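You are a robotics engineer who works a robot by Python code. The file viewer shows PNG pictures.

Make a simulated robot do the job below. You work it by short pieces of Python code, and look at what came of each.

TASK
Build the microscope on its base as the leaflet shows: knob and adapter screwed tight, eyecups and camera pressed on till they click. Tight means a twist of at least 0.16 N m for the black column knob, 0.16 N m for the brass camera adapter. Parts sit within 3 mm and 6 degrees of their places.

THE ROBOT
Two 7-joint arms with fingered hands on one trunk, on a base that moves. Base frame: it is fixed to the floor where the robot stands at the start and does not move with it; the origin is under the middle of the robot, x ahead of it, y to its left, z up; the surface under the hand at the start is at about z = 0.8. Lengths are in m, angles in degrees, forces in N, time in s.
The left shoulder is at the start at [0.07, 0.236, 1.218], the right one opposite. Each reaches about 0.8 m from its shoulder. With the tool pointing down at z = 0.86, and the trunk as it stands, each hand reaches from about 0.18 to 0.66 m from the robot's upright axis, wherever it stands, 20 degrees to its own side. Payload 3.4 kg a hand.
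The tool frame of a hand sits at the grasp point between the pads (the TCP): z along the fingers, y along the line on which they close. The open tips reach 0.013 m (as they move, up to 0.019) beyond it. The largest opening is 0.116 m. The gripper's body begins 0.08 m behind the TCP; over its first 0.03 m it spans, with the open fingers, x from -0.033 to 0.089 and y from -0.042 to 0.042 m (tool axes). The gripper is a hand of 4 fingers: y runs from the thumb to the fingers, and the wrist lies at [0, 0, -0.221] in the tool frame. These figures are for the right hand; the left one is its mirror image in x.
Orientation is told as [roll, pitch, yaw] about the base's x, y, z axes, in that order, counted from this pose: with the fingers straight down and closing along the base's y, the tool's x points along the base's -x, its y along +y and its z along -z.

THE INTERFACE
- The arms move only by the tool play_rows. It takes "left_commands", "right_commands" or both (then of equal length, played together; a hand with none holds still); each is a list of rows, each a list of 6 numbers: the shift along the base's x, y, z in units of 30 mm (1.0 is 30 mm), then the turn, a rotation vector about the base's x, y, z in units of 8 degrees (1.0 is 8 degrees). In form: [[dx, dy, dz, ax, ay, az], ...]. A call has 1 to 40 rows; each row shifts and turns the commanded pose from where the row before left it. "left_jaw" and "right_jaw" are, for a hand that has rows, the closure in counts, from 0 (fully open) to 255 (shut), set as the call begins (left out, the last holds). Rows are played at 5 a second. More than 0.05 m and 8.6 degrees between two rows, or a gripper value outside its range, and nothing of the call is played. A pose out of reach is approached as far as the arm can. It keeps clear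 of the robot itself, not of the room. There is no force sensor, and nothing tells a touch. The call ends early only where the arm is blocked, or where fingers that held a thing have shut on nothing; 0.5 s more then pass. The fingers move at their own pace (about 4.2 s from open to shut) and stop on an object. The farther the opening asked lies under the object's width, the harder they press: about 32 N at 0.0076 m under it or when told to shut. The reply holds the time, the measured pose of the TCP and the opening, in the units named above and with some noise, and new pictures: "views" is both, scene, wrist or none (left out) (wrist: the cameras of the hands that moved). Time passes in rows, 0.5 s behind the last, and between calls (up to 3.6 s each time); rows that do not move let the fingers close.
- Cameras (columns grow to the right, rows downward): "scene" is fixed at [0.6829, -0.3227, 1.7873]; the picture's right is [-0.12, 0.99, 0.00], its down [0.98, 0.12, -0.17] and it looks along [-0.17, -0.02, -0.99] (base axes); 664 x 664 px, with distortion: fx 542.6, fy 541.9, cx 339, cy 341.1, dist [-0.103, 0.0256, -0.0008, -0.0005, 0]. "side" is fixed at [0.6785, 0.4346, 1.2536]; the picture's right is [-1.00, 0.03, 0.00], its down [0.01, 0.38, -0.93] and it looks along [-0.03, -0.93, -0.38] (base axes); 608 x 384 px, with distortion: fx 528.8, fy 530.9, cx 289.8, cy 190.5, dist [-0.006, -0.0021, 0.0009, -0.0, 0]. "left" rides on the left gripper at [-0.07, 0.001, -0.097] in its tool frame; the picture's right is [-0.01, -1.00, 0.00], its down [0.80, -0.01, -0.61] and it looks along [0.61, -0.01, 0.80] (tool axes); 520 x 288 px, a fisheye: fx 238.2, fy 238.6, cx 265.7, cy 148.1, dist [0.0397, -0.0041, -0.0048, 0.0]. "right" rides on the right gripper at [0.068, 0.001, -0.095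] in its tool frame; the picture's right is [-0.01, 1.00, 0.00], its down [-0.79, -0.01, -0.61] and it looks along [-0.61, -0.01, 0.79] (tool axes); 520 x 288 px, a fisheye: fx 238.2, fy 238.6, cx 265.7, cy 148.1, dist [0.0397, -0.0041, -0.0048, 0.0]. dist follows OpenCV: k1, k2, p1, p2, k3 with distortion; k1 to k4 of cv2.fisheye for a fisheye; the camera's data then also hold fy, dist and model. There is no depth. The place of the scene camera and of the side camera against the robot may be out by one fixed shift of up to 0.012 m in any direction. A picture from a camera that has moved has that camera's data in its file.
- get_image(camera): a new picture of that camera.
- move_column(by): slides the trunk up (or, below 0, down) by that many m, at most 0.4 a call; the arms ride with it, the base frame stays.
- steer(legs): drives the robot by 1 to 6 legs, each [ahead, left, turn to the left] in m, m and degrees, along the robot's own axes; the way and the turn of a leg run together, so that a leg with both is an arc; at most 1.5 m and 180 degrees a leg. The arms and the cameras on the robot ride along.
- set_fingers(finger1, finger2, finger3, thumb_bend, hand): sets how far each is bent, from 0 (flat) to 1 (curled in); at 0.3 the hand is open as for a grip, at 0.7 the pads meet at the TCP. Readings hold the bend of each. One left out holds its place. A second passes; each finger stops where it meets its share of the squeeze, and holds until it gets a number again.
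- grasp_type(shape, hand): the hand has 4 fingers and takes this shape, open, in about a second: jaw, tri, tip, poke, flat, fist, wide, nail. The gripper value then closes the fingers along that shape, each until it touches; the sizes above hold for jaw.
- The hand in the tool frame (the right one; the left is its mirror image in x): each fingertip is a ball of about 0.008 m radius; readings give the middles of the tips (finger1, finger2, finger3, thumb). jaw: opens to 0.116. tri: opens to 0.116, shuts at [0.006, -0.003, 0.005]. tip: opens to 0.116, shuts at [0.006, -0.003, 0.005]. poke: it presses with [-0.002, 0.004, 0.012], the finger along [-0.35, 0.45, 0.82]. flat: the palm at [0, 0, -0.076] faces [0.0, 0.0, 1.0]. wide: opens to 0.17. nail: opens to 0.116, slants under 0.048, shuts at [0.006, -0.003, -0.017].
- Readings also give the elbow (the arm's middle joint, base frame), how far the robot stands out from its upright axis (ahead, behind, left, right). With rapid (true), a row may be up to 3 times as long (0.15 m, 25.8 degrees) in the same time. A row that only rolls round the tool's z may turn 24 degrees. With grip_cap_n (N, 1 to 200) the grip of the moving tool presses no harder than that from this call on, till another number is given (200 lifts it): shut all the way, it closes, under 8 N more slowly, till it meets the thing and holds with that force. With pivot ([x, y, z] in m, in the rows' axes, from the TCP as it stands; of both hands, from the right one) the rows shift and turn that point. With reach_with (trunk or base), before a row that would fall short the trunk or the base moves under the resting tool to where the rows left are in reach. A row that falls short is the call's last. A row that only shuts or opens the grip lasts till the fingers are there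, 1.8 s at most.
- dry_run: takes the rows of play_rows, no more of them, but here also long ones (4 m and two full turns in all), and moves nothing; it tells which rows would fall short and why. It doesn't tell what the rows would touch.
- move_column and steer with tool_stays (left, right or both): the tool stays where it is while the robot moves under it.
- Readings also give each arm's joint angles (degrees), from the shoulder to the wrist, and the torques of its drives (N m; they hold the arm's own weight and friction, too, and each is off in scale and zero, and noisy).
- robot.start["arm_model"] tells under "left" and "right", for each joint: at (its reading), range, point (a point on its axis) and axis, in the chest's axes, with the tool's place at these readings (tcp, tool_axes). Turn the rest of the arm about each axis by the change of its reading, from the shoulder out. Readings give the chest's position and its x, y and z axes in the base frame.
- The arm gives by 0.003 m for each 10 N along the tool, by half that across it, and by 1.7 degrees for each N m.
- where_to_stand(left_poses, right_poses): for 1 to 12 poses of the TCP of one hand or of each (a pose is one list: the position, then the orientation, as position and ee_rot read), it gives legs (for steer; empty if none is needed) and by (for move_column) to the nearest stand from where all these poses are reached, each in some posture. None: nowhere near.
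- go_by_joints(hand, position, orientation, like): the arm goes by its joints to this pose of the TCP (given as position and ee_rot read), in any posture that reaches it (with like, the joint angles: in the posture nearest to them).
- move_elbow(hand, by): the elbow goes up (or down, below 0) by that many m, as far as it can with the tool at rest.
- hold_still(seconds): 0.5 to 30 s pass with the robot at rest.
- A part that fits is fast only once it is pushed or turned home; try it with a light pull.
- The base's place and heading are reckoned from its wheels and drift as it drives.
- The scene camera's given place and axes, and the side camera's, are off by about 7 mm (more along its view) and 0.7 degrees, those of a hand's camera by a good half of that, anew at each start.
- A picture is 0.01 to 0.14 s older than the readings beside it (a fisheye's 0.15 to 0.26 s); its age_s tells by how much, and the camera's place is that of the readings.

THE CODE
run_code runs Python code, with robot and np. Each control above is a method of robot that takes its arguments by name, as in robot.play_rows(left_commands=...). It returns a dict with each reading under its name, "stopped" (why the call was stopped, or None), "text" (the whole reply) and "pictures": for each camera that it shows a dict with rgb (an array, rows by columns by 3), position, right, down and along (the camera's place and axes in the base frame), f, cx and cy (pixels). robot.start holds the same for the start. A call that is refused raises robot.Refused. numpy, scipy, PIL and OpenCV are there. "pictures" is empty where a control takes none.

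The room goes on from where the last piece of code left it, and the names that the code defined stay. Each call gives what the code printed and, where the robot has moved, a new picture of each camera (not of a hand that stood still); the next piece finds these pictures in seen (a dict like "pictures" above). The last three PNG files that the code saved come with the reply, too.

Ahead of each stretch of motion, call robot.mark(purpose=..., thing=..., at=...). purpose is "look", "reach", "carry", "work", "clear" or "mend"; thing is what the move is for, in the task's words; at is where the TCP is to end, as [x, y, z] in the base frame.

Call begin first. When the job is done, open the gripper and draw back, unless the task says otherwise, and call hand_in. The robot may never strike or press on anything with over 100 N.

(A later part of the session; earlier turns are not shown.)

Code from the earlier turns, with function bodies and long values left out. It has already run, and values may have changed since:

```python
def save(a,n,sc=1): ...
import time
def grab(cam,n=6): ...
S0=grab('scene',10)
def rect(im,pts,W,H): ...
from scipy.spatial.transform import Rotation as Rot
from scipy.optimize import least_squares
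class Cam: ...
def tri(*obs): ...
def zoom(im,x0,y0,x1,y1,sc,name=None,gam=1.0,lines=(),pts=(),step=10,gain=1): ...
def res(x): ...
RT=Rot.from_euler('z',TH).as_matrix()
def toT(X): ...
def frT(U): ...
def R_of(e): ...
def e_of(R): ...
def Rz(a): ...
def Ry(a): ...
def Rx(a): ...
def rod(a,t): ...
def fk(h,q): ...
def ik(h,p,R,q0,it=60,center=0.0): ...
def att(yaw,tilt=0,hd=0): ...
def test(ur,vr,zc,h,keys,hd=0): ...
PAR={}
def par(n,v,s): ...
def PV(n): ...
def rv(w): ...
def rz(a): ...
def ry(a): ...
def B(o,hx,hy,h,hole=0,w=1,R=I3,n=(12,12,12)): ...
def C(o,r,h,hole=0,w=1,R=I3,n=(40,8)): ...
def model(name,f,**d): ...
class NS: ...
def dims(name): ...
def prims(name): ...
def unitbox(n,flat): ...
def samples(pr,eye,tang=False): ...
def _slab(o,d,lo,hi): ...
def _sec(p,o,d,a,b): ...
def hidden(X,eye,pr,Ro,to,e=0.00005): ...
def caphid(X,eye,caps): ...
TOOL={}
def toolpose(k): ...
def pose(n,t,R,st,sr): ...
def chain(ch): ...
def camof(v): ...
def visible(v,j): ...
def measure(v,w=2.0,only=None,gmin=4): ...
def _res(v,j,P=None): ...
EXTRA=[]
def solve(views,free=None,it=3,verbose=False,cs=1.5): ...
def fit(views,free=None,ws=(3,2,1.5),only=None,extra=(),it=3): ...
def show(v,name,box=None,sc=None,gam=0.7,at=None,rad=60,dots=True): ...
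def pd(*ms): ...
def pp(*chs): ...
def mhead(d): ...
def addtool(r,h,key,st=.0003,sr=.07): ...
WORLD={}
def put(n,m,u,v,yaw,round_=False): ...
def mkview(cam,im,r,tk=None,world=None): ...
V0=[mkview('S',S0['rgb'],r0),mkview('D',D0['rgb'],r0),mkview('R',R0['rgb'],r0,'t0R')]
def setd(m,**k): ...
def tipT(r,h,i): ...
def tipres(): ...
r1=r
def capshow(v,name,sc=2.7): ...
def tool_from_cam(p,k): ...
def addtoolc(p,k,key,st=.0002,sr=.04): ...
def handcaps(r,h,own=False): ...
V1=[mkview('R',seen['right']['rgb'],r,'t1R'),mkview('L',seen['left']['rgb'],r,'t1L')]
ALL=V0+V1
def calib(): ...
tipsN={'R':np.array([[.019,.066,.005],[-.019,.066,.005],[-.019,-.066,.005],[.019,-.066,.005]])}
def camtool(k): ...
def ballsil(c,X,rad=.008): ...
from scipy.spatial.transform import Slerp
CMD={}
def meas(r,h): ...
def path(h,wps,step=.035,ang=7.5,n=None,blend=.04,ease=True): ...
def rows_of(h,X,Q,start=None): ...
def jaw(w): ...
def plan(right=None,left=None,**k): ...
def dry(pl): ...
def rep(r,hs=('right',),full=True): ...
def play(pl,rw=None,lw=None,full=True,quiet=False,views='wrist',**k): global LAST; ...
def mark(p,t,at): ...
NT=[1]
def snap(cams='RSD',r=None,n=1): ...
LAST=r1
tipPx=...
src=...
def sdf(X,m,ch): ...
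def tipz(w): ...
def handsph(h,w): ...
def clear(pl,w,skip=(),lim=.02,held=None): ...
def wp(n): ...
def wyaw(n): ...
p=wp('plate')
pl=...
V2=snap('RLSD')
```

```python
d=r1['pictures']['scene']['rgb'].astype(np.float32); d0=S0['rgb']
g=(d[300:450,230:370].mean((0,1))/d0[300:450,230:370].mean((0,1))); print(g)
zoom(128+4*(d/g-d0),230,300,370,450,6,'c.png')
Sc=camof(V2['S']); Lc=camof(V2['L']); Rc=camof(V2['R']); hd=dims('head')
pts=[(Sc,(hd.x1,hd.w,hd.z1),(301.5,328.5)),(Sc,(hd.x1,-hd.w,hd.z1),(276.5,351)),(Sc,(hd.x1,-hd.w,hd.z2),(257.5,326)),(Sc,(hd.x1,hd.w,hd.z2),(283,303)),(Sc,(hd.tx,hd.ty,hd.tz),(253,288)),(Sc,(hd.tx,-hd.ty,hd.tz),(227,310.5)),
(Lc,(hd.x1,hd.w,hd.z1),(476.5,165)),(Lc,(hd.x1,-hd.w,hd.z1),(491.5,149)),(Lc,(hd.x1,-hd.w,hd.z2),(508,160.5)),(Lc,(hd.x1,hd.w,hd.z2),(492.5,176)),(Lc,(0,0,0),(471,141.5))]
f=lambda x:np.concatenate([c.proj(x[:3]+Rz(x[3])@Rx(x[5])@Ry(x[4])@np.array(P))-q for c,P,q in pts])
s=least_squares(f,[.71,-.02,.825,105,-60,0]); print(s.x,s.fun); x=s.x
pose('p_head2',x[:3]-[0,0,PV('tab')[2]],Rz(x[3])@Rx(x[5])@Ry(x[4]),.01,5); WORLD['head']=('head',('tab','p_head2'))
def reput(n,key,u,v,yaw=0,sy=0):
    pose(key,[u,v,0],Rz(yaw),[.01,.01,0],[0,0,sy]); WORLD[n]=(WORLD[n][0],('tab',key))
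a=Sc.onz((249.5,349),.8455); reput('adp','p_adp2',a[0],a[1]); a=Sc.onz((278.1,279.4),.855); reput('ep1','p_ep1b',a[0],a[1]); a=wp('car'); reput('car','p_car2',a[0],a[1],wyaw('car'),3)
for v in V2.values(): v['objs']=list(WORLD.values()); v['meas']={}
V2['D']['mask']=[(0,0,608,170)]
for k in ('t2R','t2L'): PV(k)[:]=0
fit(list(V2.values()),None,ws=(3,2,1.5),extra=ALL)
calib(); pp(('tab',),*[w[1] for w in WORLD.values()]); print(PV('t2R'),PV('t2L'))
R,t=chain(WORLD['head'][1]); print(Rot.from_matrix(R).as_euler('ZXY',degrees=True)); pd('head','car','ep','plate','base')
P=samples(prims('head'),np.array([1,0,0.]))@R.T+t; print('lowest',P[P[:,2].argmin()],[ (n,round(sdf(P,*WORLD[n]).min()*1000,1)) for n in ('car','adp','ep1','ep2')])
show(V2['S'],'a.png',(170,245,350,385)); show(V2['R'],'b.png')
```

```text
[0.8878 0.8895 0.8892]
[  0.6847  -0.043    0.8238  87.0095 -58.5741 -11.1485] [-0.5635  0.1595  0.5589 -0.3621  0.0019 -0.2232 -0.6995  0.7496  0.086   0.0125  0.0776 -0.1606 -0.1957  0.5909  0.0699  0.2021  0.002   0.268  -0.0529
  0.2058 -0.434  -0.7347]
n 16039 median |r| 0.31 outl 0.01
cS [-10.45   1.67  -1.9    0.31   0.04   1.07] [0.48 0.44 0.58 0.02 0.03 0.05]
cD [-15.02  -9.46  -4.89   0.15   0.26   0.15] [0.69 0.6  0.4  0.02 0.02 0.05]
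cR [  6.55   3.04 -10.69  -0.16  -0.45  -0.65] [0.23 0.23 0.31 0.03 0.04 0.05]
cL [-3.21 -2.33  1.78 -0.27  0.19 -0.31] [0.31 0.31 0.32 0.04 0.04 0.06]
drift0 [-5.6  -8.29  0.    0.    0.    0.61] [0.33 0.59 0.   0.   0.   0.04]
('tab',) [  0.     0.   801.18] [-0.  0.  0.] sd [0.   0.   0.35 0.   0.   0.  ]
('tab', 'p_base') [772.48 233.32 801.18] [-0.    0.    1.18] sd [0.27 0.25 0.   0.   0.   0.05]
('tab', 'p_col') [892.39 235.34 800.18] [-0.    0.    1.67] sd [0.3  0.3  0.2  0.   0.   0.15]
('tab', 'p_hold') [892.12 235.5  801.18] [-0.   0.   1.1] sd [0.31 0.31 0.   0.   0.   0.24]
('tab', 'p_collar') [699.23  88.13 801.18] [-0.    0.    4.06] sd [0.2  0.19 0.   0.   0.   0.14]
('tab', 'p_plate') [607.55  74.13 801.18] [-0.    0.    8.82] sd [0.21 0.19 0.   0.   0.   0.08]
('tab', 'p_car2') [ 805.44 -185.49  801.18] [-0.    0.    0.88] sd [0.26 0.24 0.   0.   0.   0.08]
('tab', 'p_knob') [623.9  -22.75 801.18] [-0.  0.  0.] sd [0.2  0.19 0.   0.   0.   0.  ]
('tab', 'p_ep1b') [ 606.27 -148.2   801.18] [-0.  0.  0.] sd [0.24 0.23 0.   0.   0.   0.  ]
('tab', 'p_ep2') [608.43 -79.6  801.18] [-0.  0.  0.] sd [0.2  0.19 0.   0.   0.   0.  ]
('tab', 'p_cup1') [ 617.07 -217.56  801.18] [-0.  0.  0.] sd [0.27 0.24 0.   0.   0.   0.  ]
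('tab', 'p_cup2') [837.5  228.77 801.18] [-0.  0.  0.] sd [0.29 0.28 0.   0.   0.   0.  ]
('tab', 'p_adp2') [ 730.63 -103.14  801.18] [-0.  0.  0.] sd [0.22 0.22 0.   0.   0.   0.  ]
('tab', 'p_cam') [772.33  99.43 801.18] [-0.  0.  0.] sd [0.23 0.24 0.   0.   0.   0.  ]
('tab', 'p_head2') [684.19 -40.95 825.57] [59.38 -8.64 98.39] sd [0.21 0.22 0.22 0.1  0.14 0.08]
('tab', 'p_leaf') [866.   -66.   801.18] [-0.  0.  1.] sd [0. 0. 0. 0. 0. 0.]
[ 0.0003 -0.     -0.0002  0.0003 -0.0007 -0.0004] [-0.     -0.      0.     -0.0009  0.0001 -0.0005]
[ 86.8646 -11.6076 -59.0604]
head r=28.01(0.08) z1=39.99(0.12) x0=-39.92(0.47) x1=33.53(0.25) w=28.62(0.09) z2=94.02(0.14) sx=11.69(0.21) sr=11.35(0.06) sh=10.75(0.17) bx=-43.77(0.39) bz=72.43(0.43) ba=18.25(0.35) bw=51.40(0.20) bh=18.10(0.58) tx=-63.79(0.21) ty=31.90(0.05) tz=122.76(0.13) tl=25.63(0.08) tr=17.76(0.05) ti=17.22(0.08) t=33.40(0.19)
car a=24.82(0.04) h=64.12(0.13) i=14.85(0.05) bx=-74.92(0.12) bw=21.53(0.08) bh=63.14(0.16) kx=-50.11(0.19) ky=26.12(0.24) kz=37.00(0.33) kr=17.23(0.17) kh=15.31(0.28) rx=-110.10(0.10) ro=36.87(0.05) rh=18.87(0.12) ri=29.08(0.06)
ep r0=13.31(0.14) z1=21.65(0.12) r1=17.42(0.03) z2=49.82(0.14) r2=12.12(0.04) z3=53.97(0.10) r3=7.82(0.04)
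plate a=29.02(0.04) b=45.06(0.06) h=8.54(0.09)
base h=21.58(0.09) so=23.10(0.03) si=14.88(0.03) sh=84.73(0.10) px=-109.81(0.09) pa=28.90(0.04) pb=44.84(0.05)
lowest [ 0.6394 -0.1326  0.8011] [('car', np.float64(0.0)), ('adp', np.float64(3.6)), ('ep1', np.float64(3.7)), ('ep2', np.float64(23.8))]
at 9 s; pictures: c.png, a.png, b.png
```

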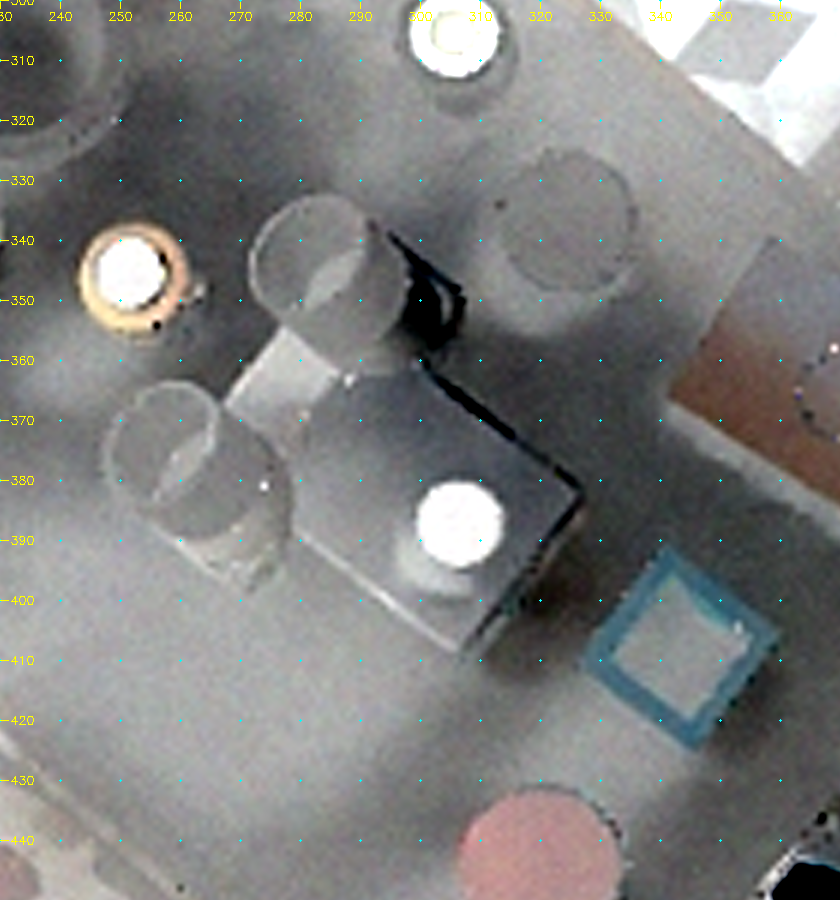

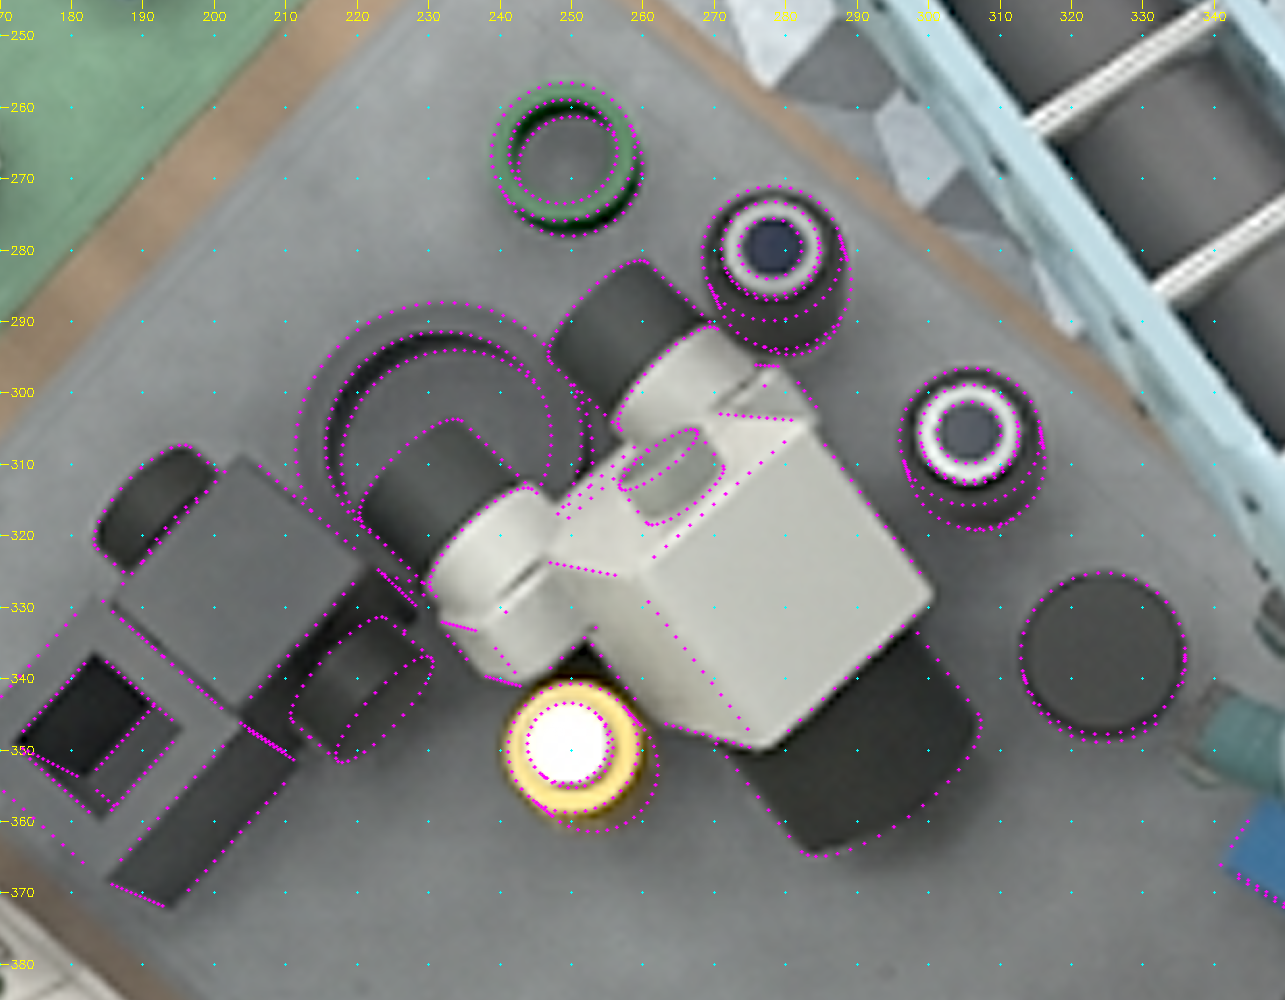

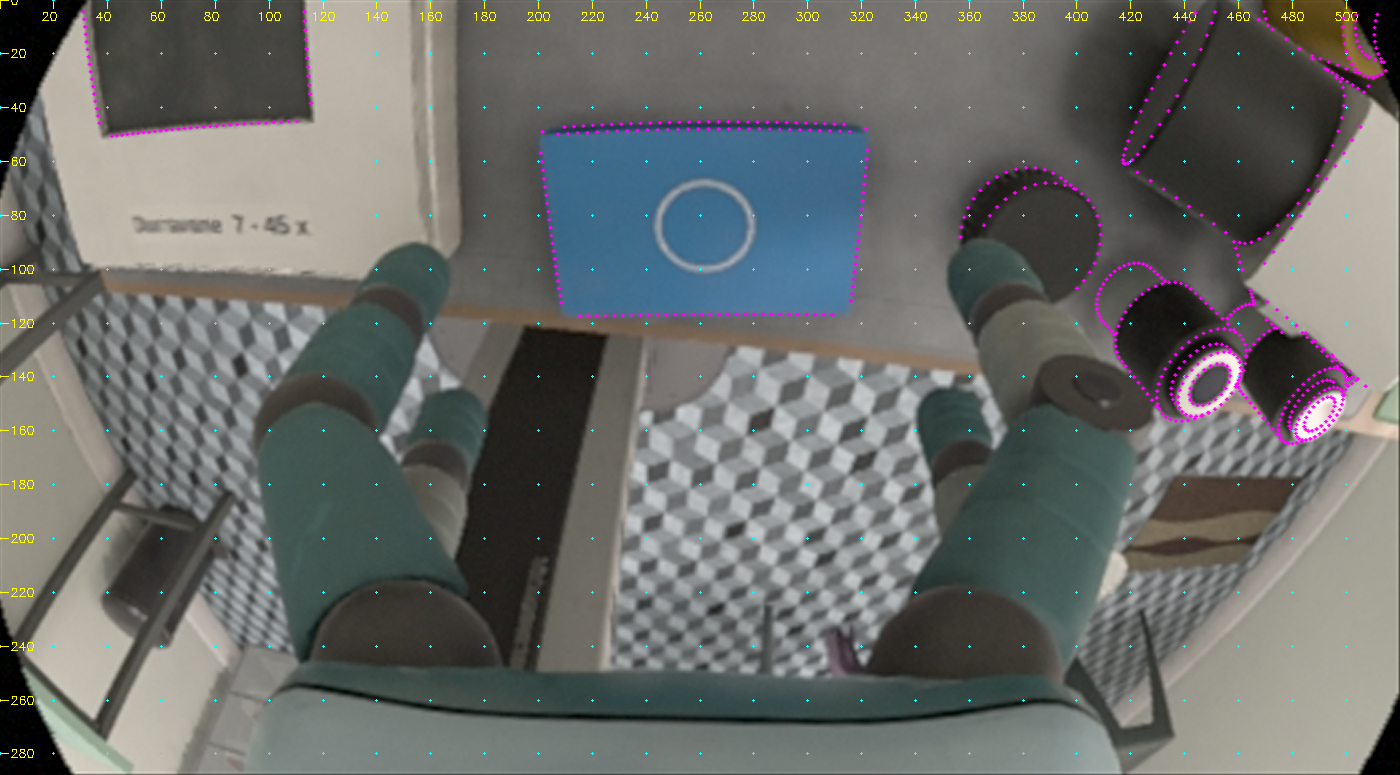

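```python
Wt={n:(m,ch) for n,(m,ch) in zip(WORLD,V0[0]['objs'])}
for n in ('head','collar','car'):
    R,t=chain(Wt[n][1]); pose('tmp_'+n,t,R,[.003,.003,0],[0,0,3]); Wt[n]=(Wt[n][0],('tmp_'+n,))
vt=mkview('S',r1['pictures']['scene']['rgb'],r1,None,Wt); fit([vt],['tmp_head','tmp_collar','tmp_car'],ws=(1.5,1.5))
for n in ('head','collar','car'): print(n,(PV('tmp_'+n)-PAR['tmp_'+n]['m'])*[1e3,1e3,1e3,57,57,57])
print(TOOL['t2R'][1]-CMD['right'][0],TOOL['t2L'][1]-CMD['left'][0])
def onx(k,uv,x): c=camtool(k); d=c.ray(uv)[0]; return np.round((c.t+d*(x-c.t[0])/d[0])*1000,1)
print('w116',onx('R',(402,141),.031),onx('L',(104,157),-.031),'w102',onx('R',(407,142),.031),'w37',onx('L',(120,151),-.031),onx('L',(184,126),-.019),onx('L',(206,109),-.019),'base',onx('R',(355,250),.019),onx('R',(152,246),.019))
```

```text
n 1088 median |r| 0.29 outl 0.0
n 1085 median |r| 0.29 outl 0.0
head [0.1148 0.1784 0.     0.     0.     0.0665]
collar [-0.0169 -0.0632  0.      0.      0.     -0.282 ]
car [-0.0164  0.0585  0.      0.      0.      0.0263]
[-0.0042  0.0011  0.0019] [-0.0023  0.0013 -0.0012]
w116 [ 31.   51.4 -45.6] [-31.   49.4 -46. ] w102 [ 31.   53.3 -46.2] w37 [-31.   44.8 -42.8] [-19.   34.5  -9.4] [-19.   27.9   6.1] base [ 19.   27.5 -77.6] [ 19.  -26.5 -77. ]
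at 9 s; pictures: none, as the robot has not moved
```

```python
src=r'''
def knuckle(tip,bx,sy):
    b=np.array([bx,sy*.027,-.078]); d=np.linalg.norm(tip-b); u=(tip-b)/d; a=min((d*d+.04**2-.0515**2)/(2*d),.039); hh=np.sqrt(.04**2-a*a)
    n=np.array([0,sy*u[2],-sy*u[1]]); return b,b+u*a+n/np.linalg.norm(n)*hh
def handcaps(r,h,own=False):
    R=RT.T@R_of(r[h+'_ee_rot']); t=toT(r[h+'_position']); W=lambda p:t+R@np.array(p,float); caps=[]
    sx=1 if h=='right' else -1
    for tip,bx,sy in zip(np.array(r[h+'_fingertips']),sx*np.array([.019,-.019,-.019,.019]),[1,1,-1,-1]):
        b,k2=knuckle(tip,bx,sy); k1=tip*.7+k2*.3
        caps+=[(W(tip),W(k1),.0105),(W(k1),W(k2),.0125),(W(k2),W(b),.0145),(W(k2),W(k2),.017)]
    if own:
        caps+=[(W([sx*.019,-.03,-.088]),W([sx*.019,.03,-.088]),.015)]; return caps
    for x in (-.012,.012): caps+=[(W([x,-.022,-.10]),W([x,.022,-.10]),.028)]
    caps+=[(W([0,0,-.12]),W([0,0,-.221]),.042),(W([sx*.03,0,-.108]),W([sx*.08,0,-.108]),.02),(W([-sx*.04,0,-.1]),W([-sx*.04,0,-.11]),.02)]
    el=toT(r[h+'_elbow']); sh=toT(np.array(r['chest position'])+np.array([.067,-sx*.236,0])@np.array(r['chest axes']))
    caps+=[(W([0,0,-.221]),el,.058),(el,sh,.068)]
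    return caps
def handsph(h,w):
    sx=1 if h=='right' else -1; S=[]; N=[]
    def seg(a,b,r0,r1,n,name):
        for s in np.linspace(0,1,n): S.append(np.r_[np.array(a)*(1-s)+np.array(b)*s,r0*(1-s)+r1*s]); N.append(name)
    for bx in (.019,-.019):
        for sy in (1,-1):
            tip=np.array([bx,sy*(w/2+.008),.005]); b,k2=knuckle(tip,bx,sy); k1=tip*.7+k2*.3
            seg(tip,k1,.008,.0085,4,'tip'); seg(k1,k2,.009,.0105,6,'mid'); seg(k2,b,.0135,.012,5,'prox')
    for x in (-.018,0,.018):
        for z in (-.091,-.11): seg([x,-.027,z],[x,.027,z],.015,.015,5,'palm')
    seg([0,0,-.14],[0,0,-.19],.035,.04,3,'neck'); seg([0,0,-.221],[0,0,-.221],.055,.055,1,'wrist'); seg([sx*.04,0,-.108],[sx*.076,0,-.103],.012,.019,4,'cam'); seg([-sx*.042,0,-.095],[-sx*.045,0,-.112],.01,.01,2,'fin')
    return np.array(S),N
CROT=-0.6
def rows_of(h,X,Q,start=None):
    p,R=start or CMD[h]; out=[]; M=Rz(CROT)@RT
    for x,q in zip(X,Q):
        out.append([float(a) for a in np.r_[M@(x-p)/.03,M@np.degrees(Rot.from_matrix(q@R.T).as_rotvec())/8]]); p,R=x,q
    return out
def sync(h,r=None):
    R,p=tool_from_cam((r or LAST)['pictures'][h],h[0].upper()); CMD[h]=(p,R)
def still(h,n=1): return {h:(np.tile(CMD[h][0],(n,1)),np.tile(CMD[h][1],(n,1,1)))}
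'''
open('h2.py','w').write(src); exec(src)
ALL=V0+V1+list(V2.values())
sync('right'); sync('left')
p=wp('plate'); pl=plan(right=[((p[0],p[1],p[2]+.014),att(180+wyaw('plate')))],step=.02)
clear(pl,.101,lim=.012)
r=play(pl)
```

```text
right clear: ['base-tip 8.1mm@3.8', 'plate-tip 5.4mm@5.0', 'table-tip 1.0mm@5.0']
right t=10.7 cmd [607.5  74.1 815.2] err [ 1.5 -0.8  0.2] rot [-0.1  -0.02  0.28] w=102.1 | cam err [ 1.09 -0.03 -0.01] [-0.09 -0.04  0.23] 
   q [35.3, 48.4, -70.7, 125.4, -131.8, 90.0, -26.6] tau [6.98, 2.54, 4.02, 3.19, -0.05, -0.04, 0.0] elbow [ 0.4945 -0.2098  1.0577] chest [0.2905 0.2082 1.2168]
   tips [[19.2, 58.0, 4.8], [-18.6, 58.5, 5.1], [-18.5, -58.4, 5.7], [18.8, -58.3, 4.6]] [0.35, 0.35, 0.35, 0.35]
at 11 s; pictures: scene, right, side
```

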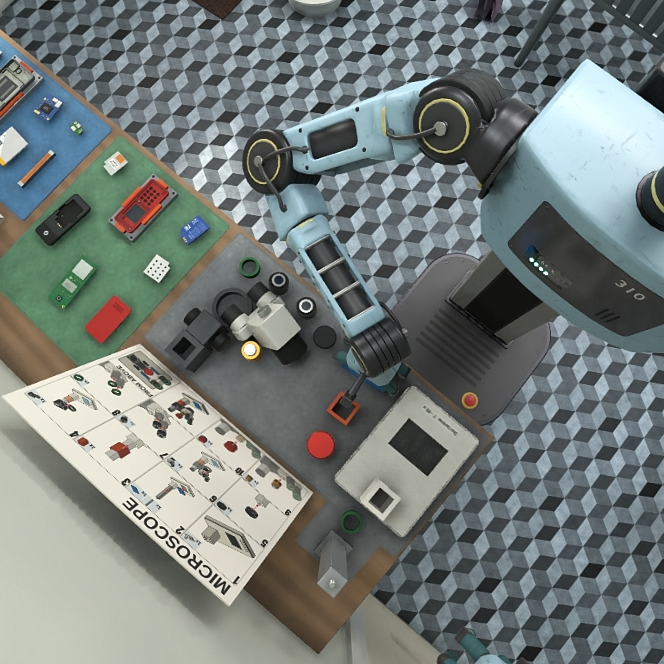

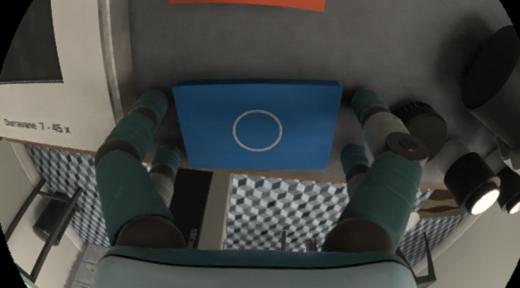

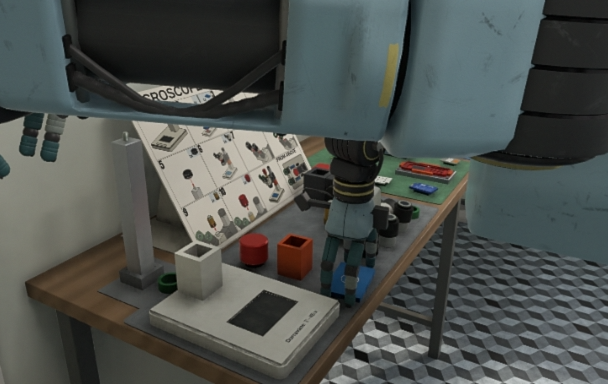

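```python
V3=snap('R')
r=play(still('right'),rw=0,grip_cap_n=12)
def hold(n,k,key,V,st=.002,sr=2):
    m,ch=WORLD[n]; R,t=chain(tuple(V['tk'].get(c[1:],c) if c[0]=='@' else c for c in ch)); Rt,tt=toolpose(V['tk'][k])
    pose(key,Rt.T@(t-tt),Rt.T@R,st,sr); WORLD[n]=(m,('@'+k,key))
def rebind(VV):
    for v in VV.values():
        v['W']={n_:(m,tuple(v['tk'].get(c[1:],c) if c[0]=='@' else c for c in ch)) for n_,(m,ch) in WORLD.items()}; v['objs']=list(v['W'].values()); v['meas']={}
V4=snap('R'); hold('plate','R','g_plate',V4['R']); rebind(V4)
fit([V3['R'],V4['R']],['t3R','t4R','g_plate'],ws=(3,2,1.5)); pp(('g_plate',),V4['R']['W']['plate'][1]); print(PV('t3R'),PV('t4R'),TOOL['t4R'][1])
capshow(V4['R'],'a.png')
```

```text
right t=12.0 cmd [607.5  74.1 815.2] err [ 1.6 -0.9  0.2] rot [-0.1  -0.02  0.18] w=86.3 | cam err [ 1.15 -0.18  0.03] [-0.11 -0.09  0.22] 
   q [35.3, 48.4, -70.7, 125.4, -131.9, 90.0, -26.5] tau [7.92, 1.61, 4.23, 3.14, 0.03, 0.08, 0.0] elbow [ 0.4945 -0.2098  1.0577] chest [0.2905 0.2082 1.2168]
   tips [[18.6, 51.0, 5.3], [-18.2, 50.1, 4.8], [-18.8, -50.3, 4.8], [18.8, -50.4, 5.5]] [0.41, 0.41, 0.41, 0.41]
n 721 median |r| 0.61 outl 0.05
('g_plate',) [-1.26  0.56 13.85] [-179.77    0.3    -0.39] sd [0.13 0.12 0.2  0.47 0.2  0.23]
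('t4R', 'g_plate') [607.82  73.47 801.02] [0.08 0.24 8.6 ] sd [0.13 0.12 0.2  0.47 0.2  0.23]
[ 0.0002 -0.0003  0.002  -0.0007 -0.0004 -0.0017] [ 0.0003  0.0003 -0.0003  0.0002 -0.0001 -0.0009] [0.6087 0.0739 0.8152]
at 12 s; pictures: scene, right, side, a.png
```

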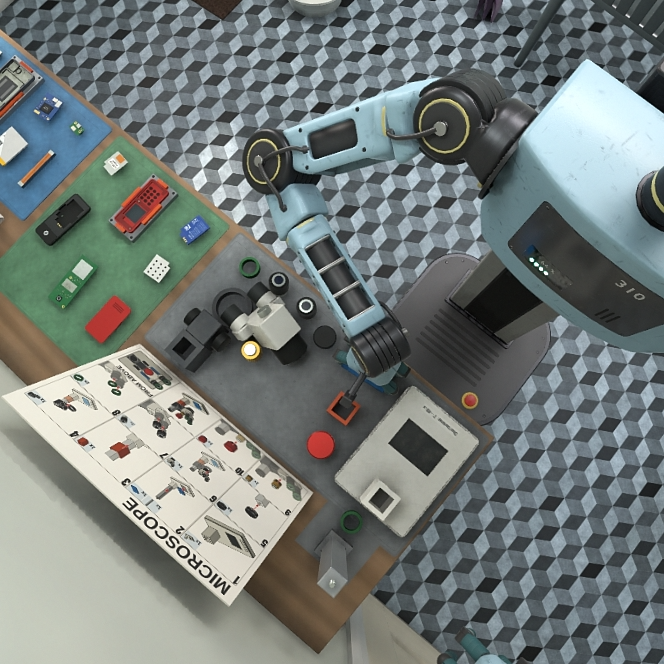

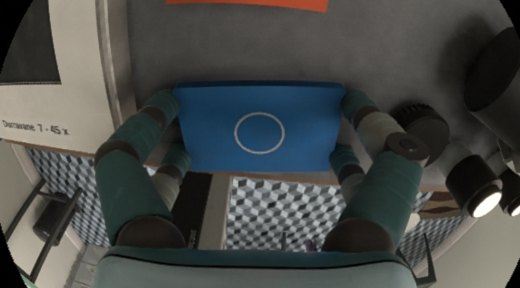

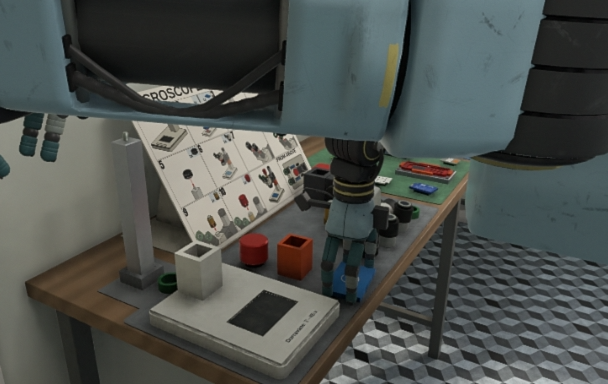

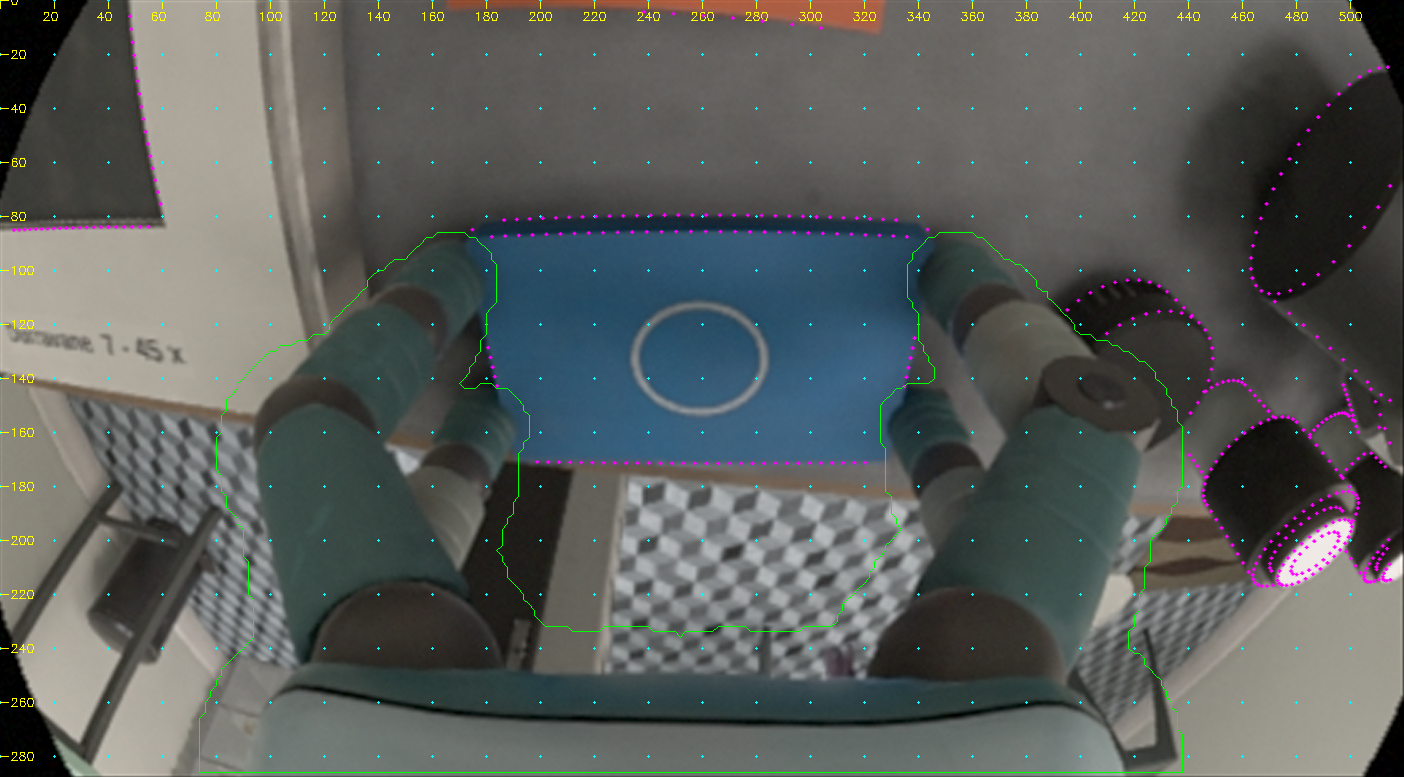

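```python
vd=mkview('D',seen['side']['rgb'],LAST,None,V4['R']['W']); c=camof(vd); R,t=toolpose('t4R')
zoom(vd['im'],315,245,395,315,14,'a.png',.6,lines=[ballsil(c,t+R@np.array(x)) for x in LAST['right_fingertips']])
zoom(V4['R']['im'],140,70,390,190,6,'b.png',.6,lines=[ballsil(camtool('R'),np.array(x)) for x in LAST['right_fingertips']])
print(seen['right']['age_s'],seen['side']['age_s'])
```

```text
0.198 0.036
at 12 s; pictures: a.png, b.png
```

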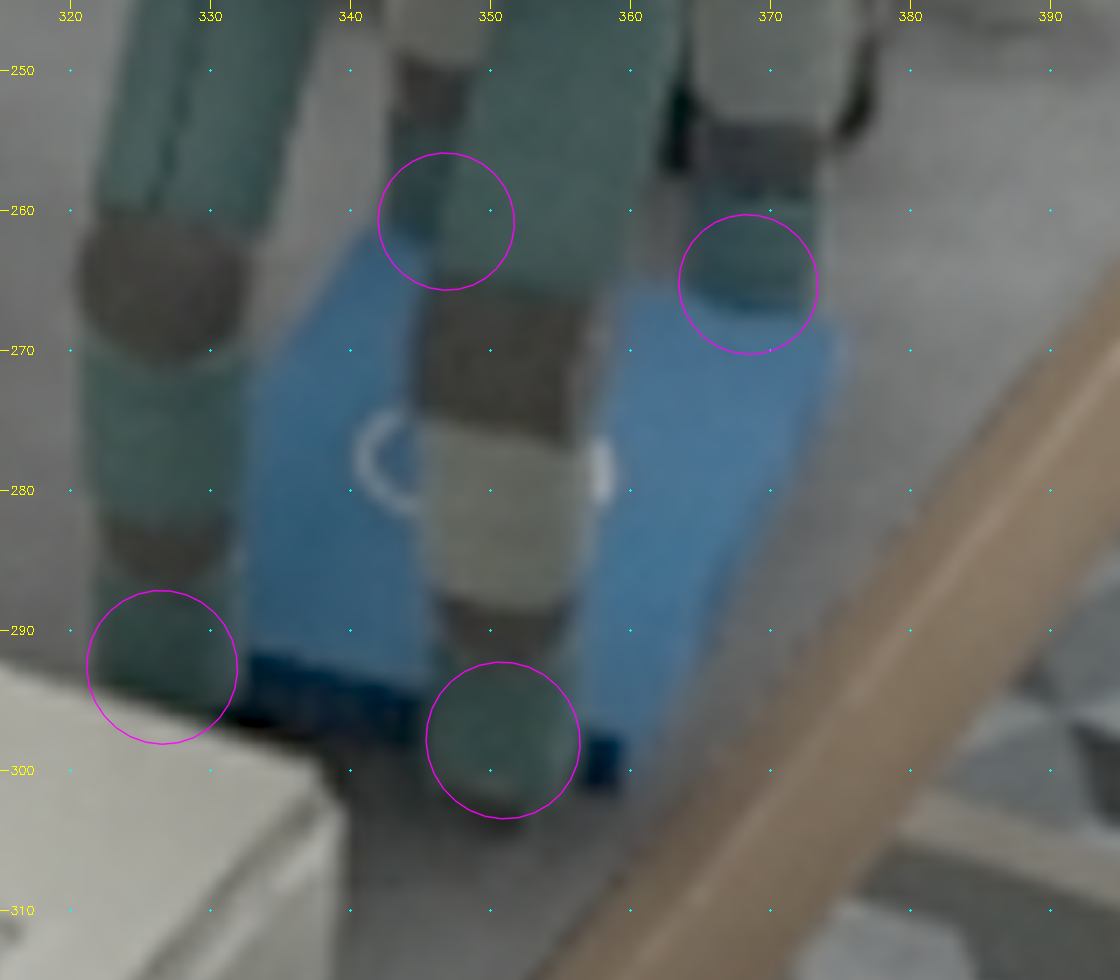

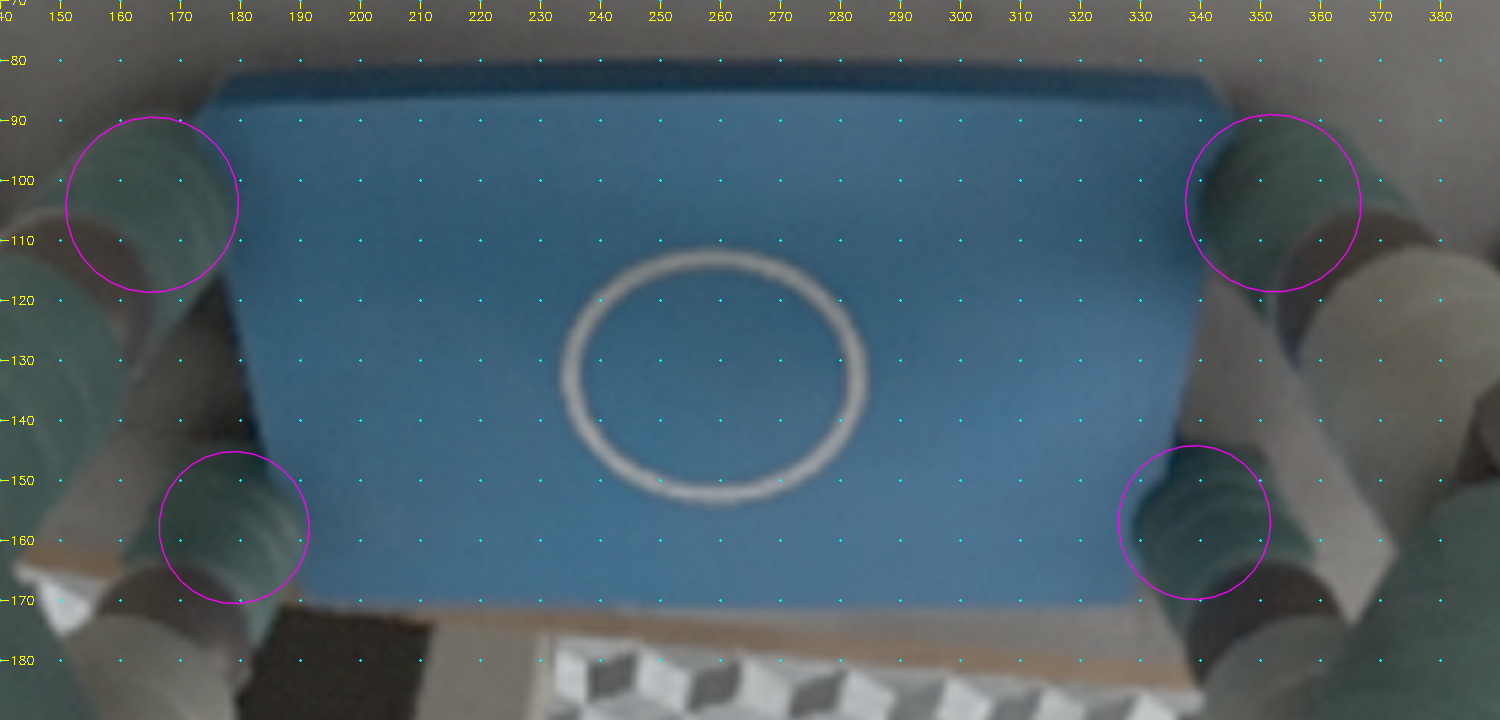

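```python
src=r'''
def tool_for(n,R,t):
    Rg,tg=chain(WORLD[n][1][1:]); Rt=R@Rg.T; return (np.array(t)-Rt@tg,Rt)
def cat(*pls):
    return {h:tuple(np.concatenate([p[h][i] for p in pls]) for i in (0,1)) for h in pls[0]}
def settle(pl,n=1): return {h:(np.concatenate([X]+[X[-1:]]*n),np.concatenate([Q]+[Q[-1:]]*n)) for h,(X,Q) in pl.items()}
def then(pl,**k):
    old=dict(CMD)
    for h,(X,Q) in pl.items(): CMD[h]=(X[-1],Q[-1])
    try: p2=plan(**k)
    finally: CMD.update(old)
    return cat(pl,p2)
def tks(VV): return [k for v in VV.values() for k in v['tk'].values()]
def nowpose(n,VV): return chain(list(VV.values())[0]['W'][n][1])
def rel(A,Bp,label=''):
    R=Bp[0].T@A[0]; t=Bp[0].T@(A[1]-Bp[1]); print(label,'rel mm',np.round(t*1000,2),'deg',np.round(np.degrees(Rot.from_matrix(R).as_rotvec()),2),'axis',np.round(np.degrees(R[:2,2]),2)); return R,t
Z=np.array([0,0,1.])
'''
open('h3.py','w').write(src); exec(src)
Rb,tb=chain(WORLD['base'][1]); db=dims('base'); seat=tb+Rb@[db.px,0,db.h]
p,R=tool_for('plate',Rb,seat); R=att(180+wyaw('base')+.3); p=seat+[.0012,0,.0139]; c=CMD['right'][0]
pl=settle(plan(right=[(c+Z*.05,None),(p+Z*.03,R),(p+Z*.009,R)],step=.025,blend=.02))
clear(pl,.087,lim=.012)
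mark('carry','blue stage plate',p)
r=play(pl)
V5=snap('RSD'); V5['D']['mask']=[(0,0,608,170)]
fit(list(V5.values()),tks(V5)+['g_plate'],ws=(3,2,1.5)); pp(('g_plate',)); print(PV('t5R')); rel(nowpose('plate',V5),(Rb,seat))
show(V5['R'],'a.png'); show(V5['D'],'b.png',at=seat,rad=70)
```

```text
right clear: ['base-held 9.2mm@11.0', 'base-tip 10.4mm@11.0', 'collar-held 9.7mm@6.2', 'collar-tip 8.0mm@6.5', 'table-held -0.2mm@0.0', 'table-tip 1.0mm@0.0']
right t=14.7 cmd [663.9 231.1 845.7] err [2.7 0.4 0.3] rot [0.   0.   0.22] w=86.3 | cam err [3.34 0.99 0.07] [-0.03  0.02  0.16] 
   q [47.7, 13.9, -73.0, 98.5, -130.3, 99.1, -15.0] tau [10.12, -2.15, 4.49, 3.46, -0.07, -0.04, 0.0] elbow [ 0.5739 -0.0562  1.0376] chest [0.2896 0.2097 1.2162]
   tips [[18.6, 51.0, 5.3], [-18.2, 50.1, 4.8], [-18.8, -50.3, 4.8], [18.8, -50.4, 5.5]] [0.41, 0.41, 0.41, 0.41]
n 318 median |r| 0.42 outl 0.11
('g_plate',) [-1.18  0.78 13.89] [-179.99    0.22   -0.19] sd [0.08 0.07 0.12 0.17 0.15 0.1 ]
[-0.0004  0.0003 -0.0008 -0.001  -0.0001 -0.0017]
 rel mm [3.02 0.35 8.32] deg [-0.08  0.24  0.17] axis [0.24 0.08]
at 15 s; pictures: scene, right, side, a.png, b.png
```

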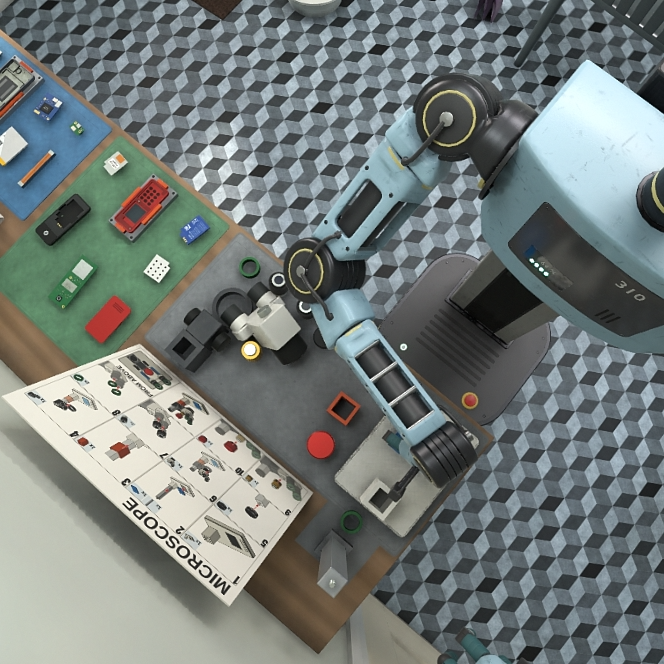

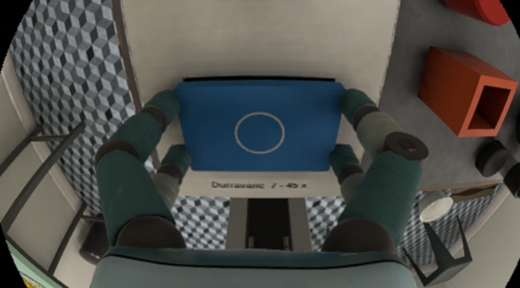

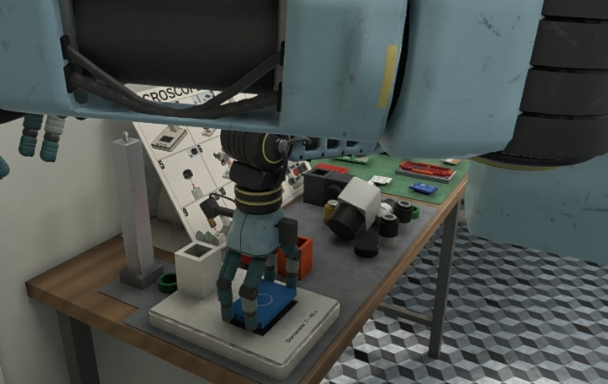

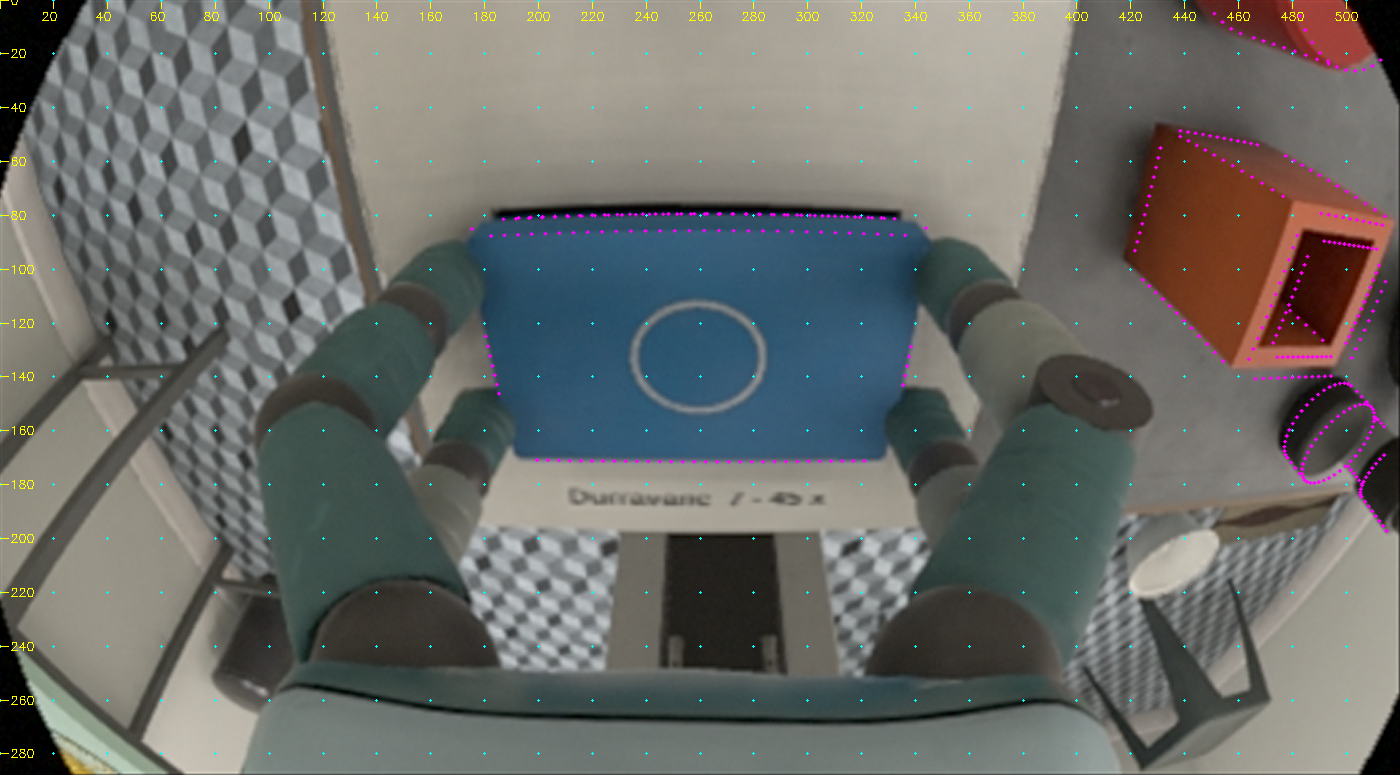

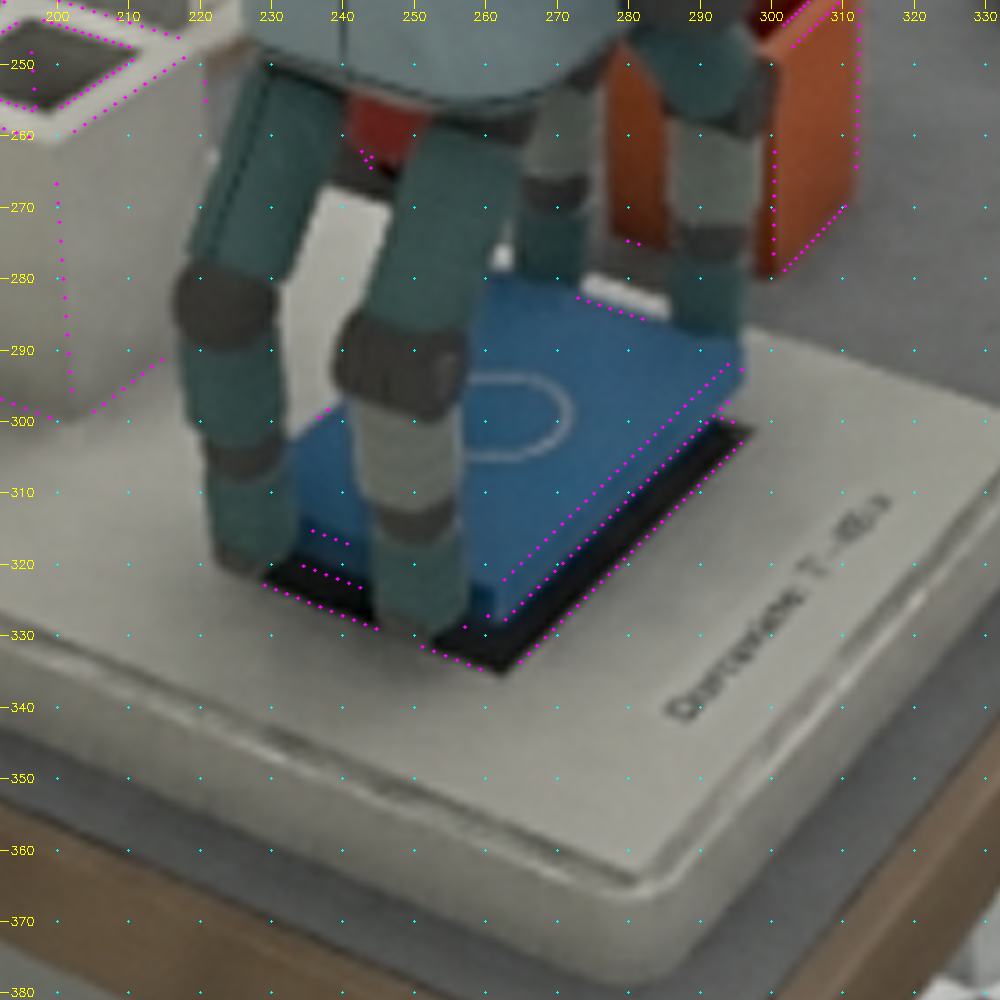

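```python
def loosen(k,st,sr): PAR[k]['s'][:]=np.r_[np.ones(3)*st,np.radians(np.ones(3)*sr)]
loosen('t5R',.003,.3); PV('t5R')[:]=[.0025,0,0,0,0,0]
fit([V5['R']],['t5R'],ws=(5,4,3,2)); print(PV('t5R'))
for k in ('t1R','t1L','t2R','t2L','t3R'): loosen(k,.0015,.3)
loosen('t4R',.0005,.07); loosen('t5R',.0005,.07)
ALL=V0+V1+list(V2.values())+[V3['R'],V4['R']]+list(V5.values())
t0=time.time(); fit([V3['R'],V4['R']]+list(V5.values()),None,ws=(2,1.5),extra=ALL[:-5]); print(time.time()-t0)
calib()
def ptool(*ks):
    for k in ks: print(k,np.round(PV(k)*[1e3,1e3,1e3,57.3,57.3,57.3],2))
ptool('t0R','t1R','t1L','t2R','t2L','t3R','t4R','t5R'); pp(('tab',),WORLD['base'][1],('g_plate',)); pd('base','plate','collar')
Rb,tb=chain(WORLD['base'][1]); db=dims('base'); seat=tb+Rb@[db.px,0,db.h]; rel(nowpose('plate',V5),(Rb,seat))
show(V5['R'],'a.png'); show(V5['D'],'b.png',at=seat,rad=70)
```

```text
n 272 median |r| 0.47 outl 0.15
[ 0.0031  0.0001 -0.0029 -0.0169  0.03   -0.0099]
n 20213 median |r| 0.32 outl 0.01
4.580063581466675
cS [-11.49   0.66  -2.35   0.32   0.01   0.96] [0.57 0.55 0.86 0.02 0.02 0.08]
cD [-14.3   -9.98  -5.25   0.16   0.22   0.04] [1.03 0.88 0.46 0.01 0.02 0.08]
cR [  5.92   2.45 -10.38  -0.29  -0.44  -0.61] [0.31 0.32 0.35 0.04 0.05 0.07]
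cL [-2.93 -2.46  1.73 -0.17  0.15 -0.1 ] [0.49 0.59 0.51 0.17 0.18 0.16]
drift0 [-6.52 -7.91  0.    0.    0.    0.51] [0.6  0.95 0.   0.   0.   0.06]
t0R [ 0.04  0.08  0.   -0.06 -0.04 -0.  ]
t1R [-2.58 -0.08  0.03 -0.09 -0.17 -0.02]
t1L [-0.18 -0.96 -0.17  0.15  0.02  0.13]
t2R [ 0.29 -0.96  0.06  0.17 -0.25 -0.09]
t2L [ 0.07 -1.22 -0.09  0.04  0.01  0.06]
t3R [ 0.35 -1.21  2.41  0.16 -0.07 -0.19]
t4R [ 0.3  -0.45 -0.11  0.11 -0.11 -0.06]
t5R [-0.02  0.96 -0.19 -0.36  0.14  0.09]
('tab',) [  0.     0.   801.34] [-0.  0.  0.] sd [0.   0.   0.42 0.   0.   0.  ]
('tab', 'p_base') [772.16 232.32 801.34] [-0.    0.    1.03] sd [0.45 0.46 0.   0.   0.   0.08]
('g_plate',) [-1.85  0.33 14.1 ] [-179.97    0.24   -0.37] sd [0.31 0.28 0.37 0.17 0.15 0.12]
base h=21.60(0.08) so=23.09(0.03) si=14.88(0.03) sh=84.71(0.12) px=-109.78(0.12) pa=28.94(0.04) pb=44.86(0.06)
plate a=29.04(0.04) b=45.14(0.06) h=8.34(0.06)
collar a=21.02(0.03) h=54.61(0.09) i=15.06(0.04)
 rel mm [2.99 2.15 8.51] deg [-0.35  0.41  0.32] axis [0.41 0.35]
at 15 s; pictures: a.png, b.png
```

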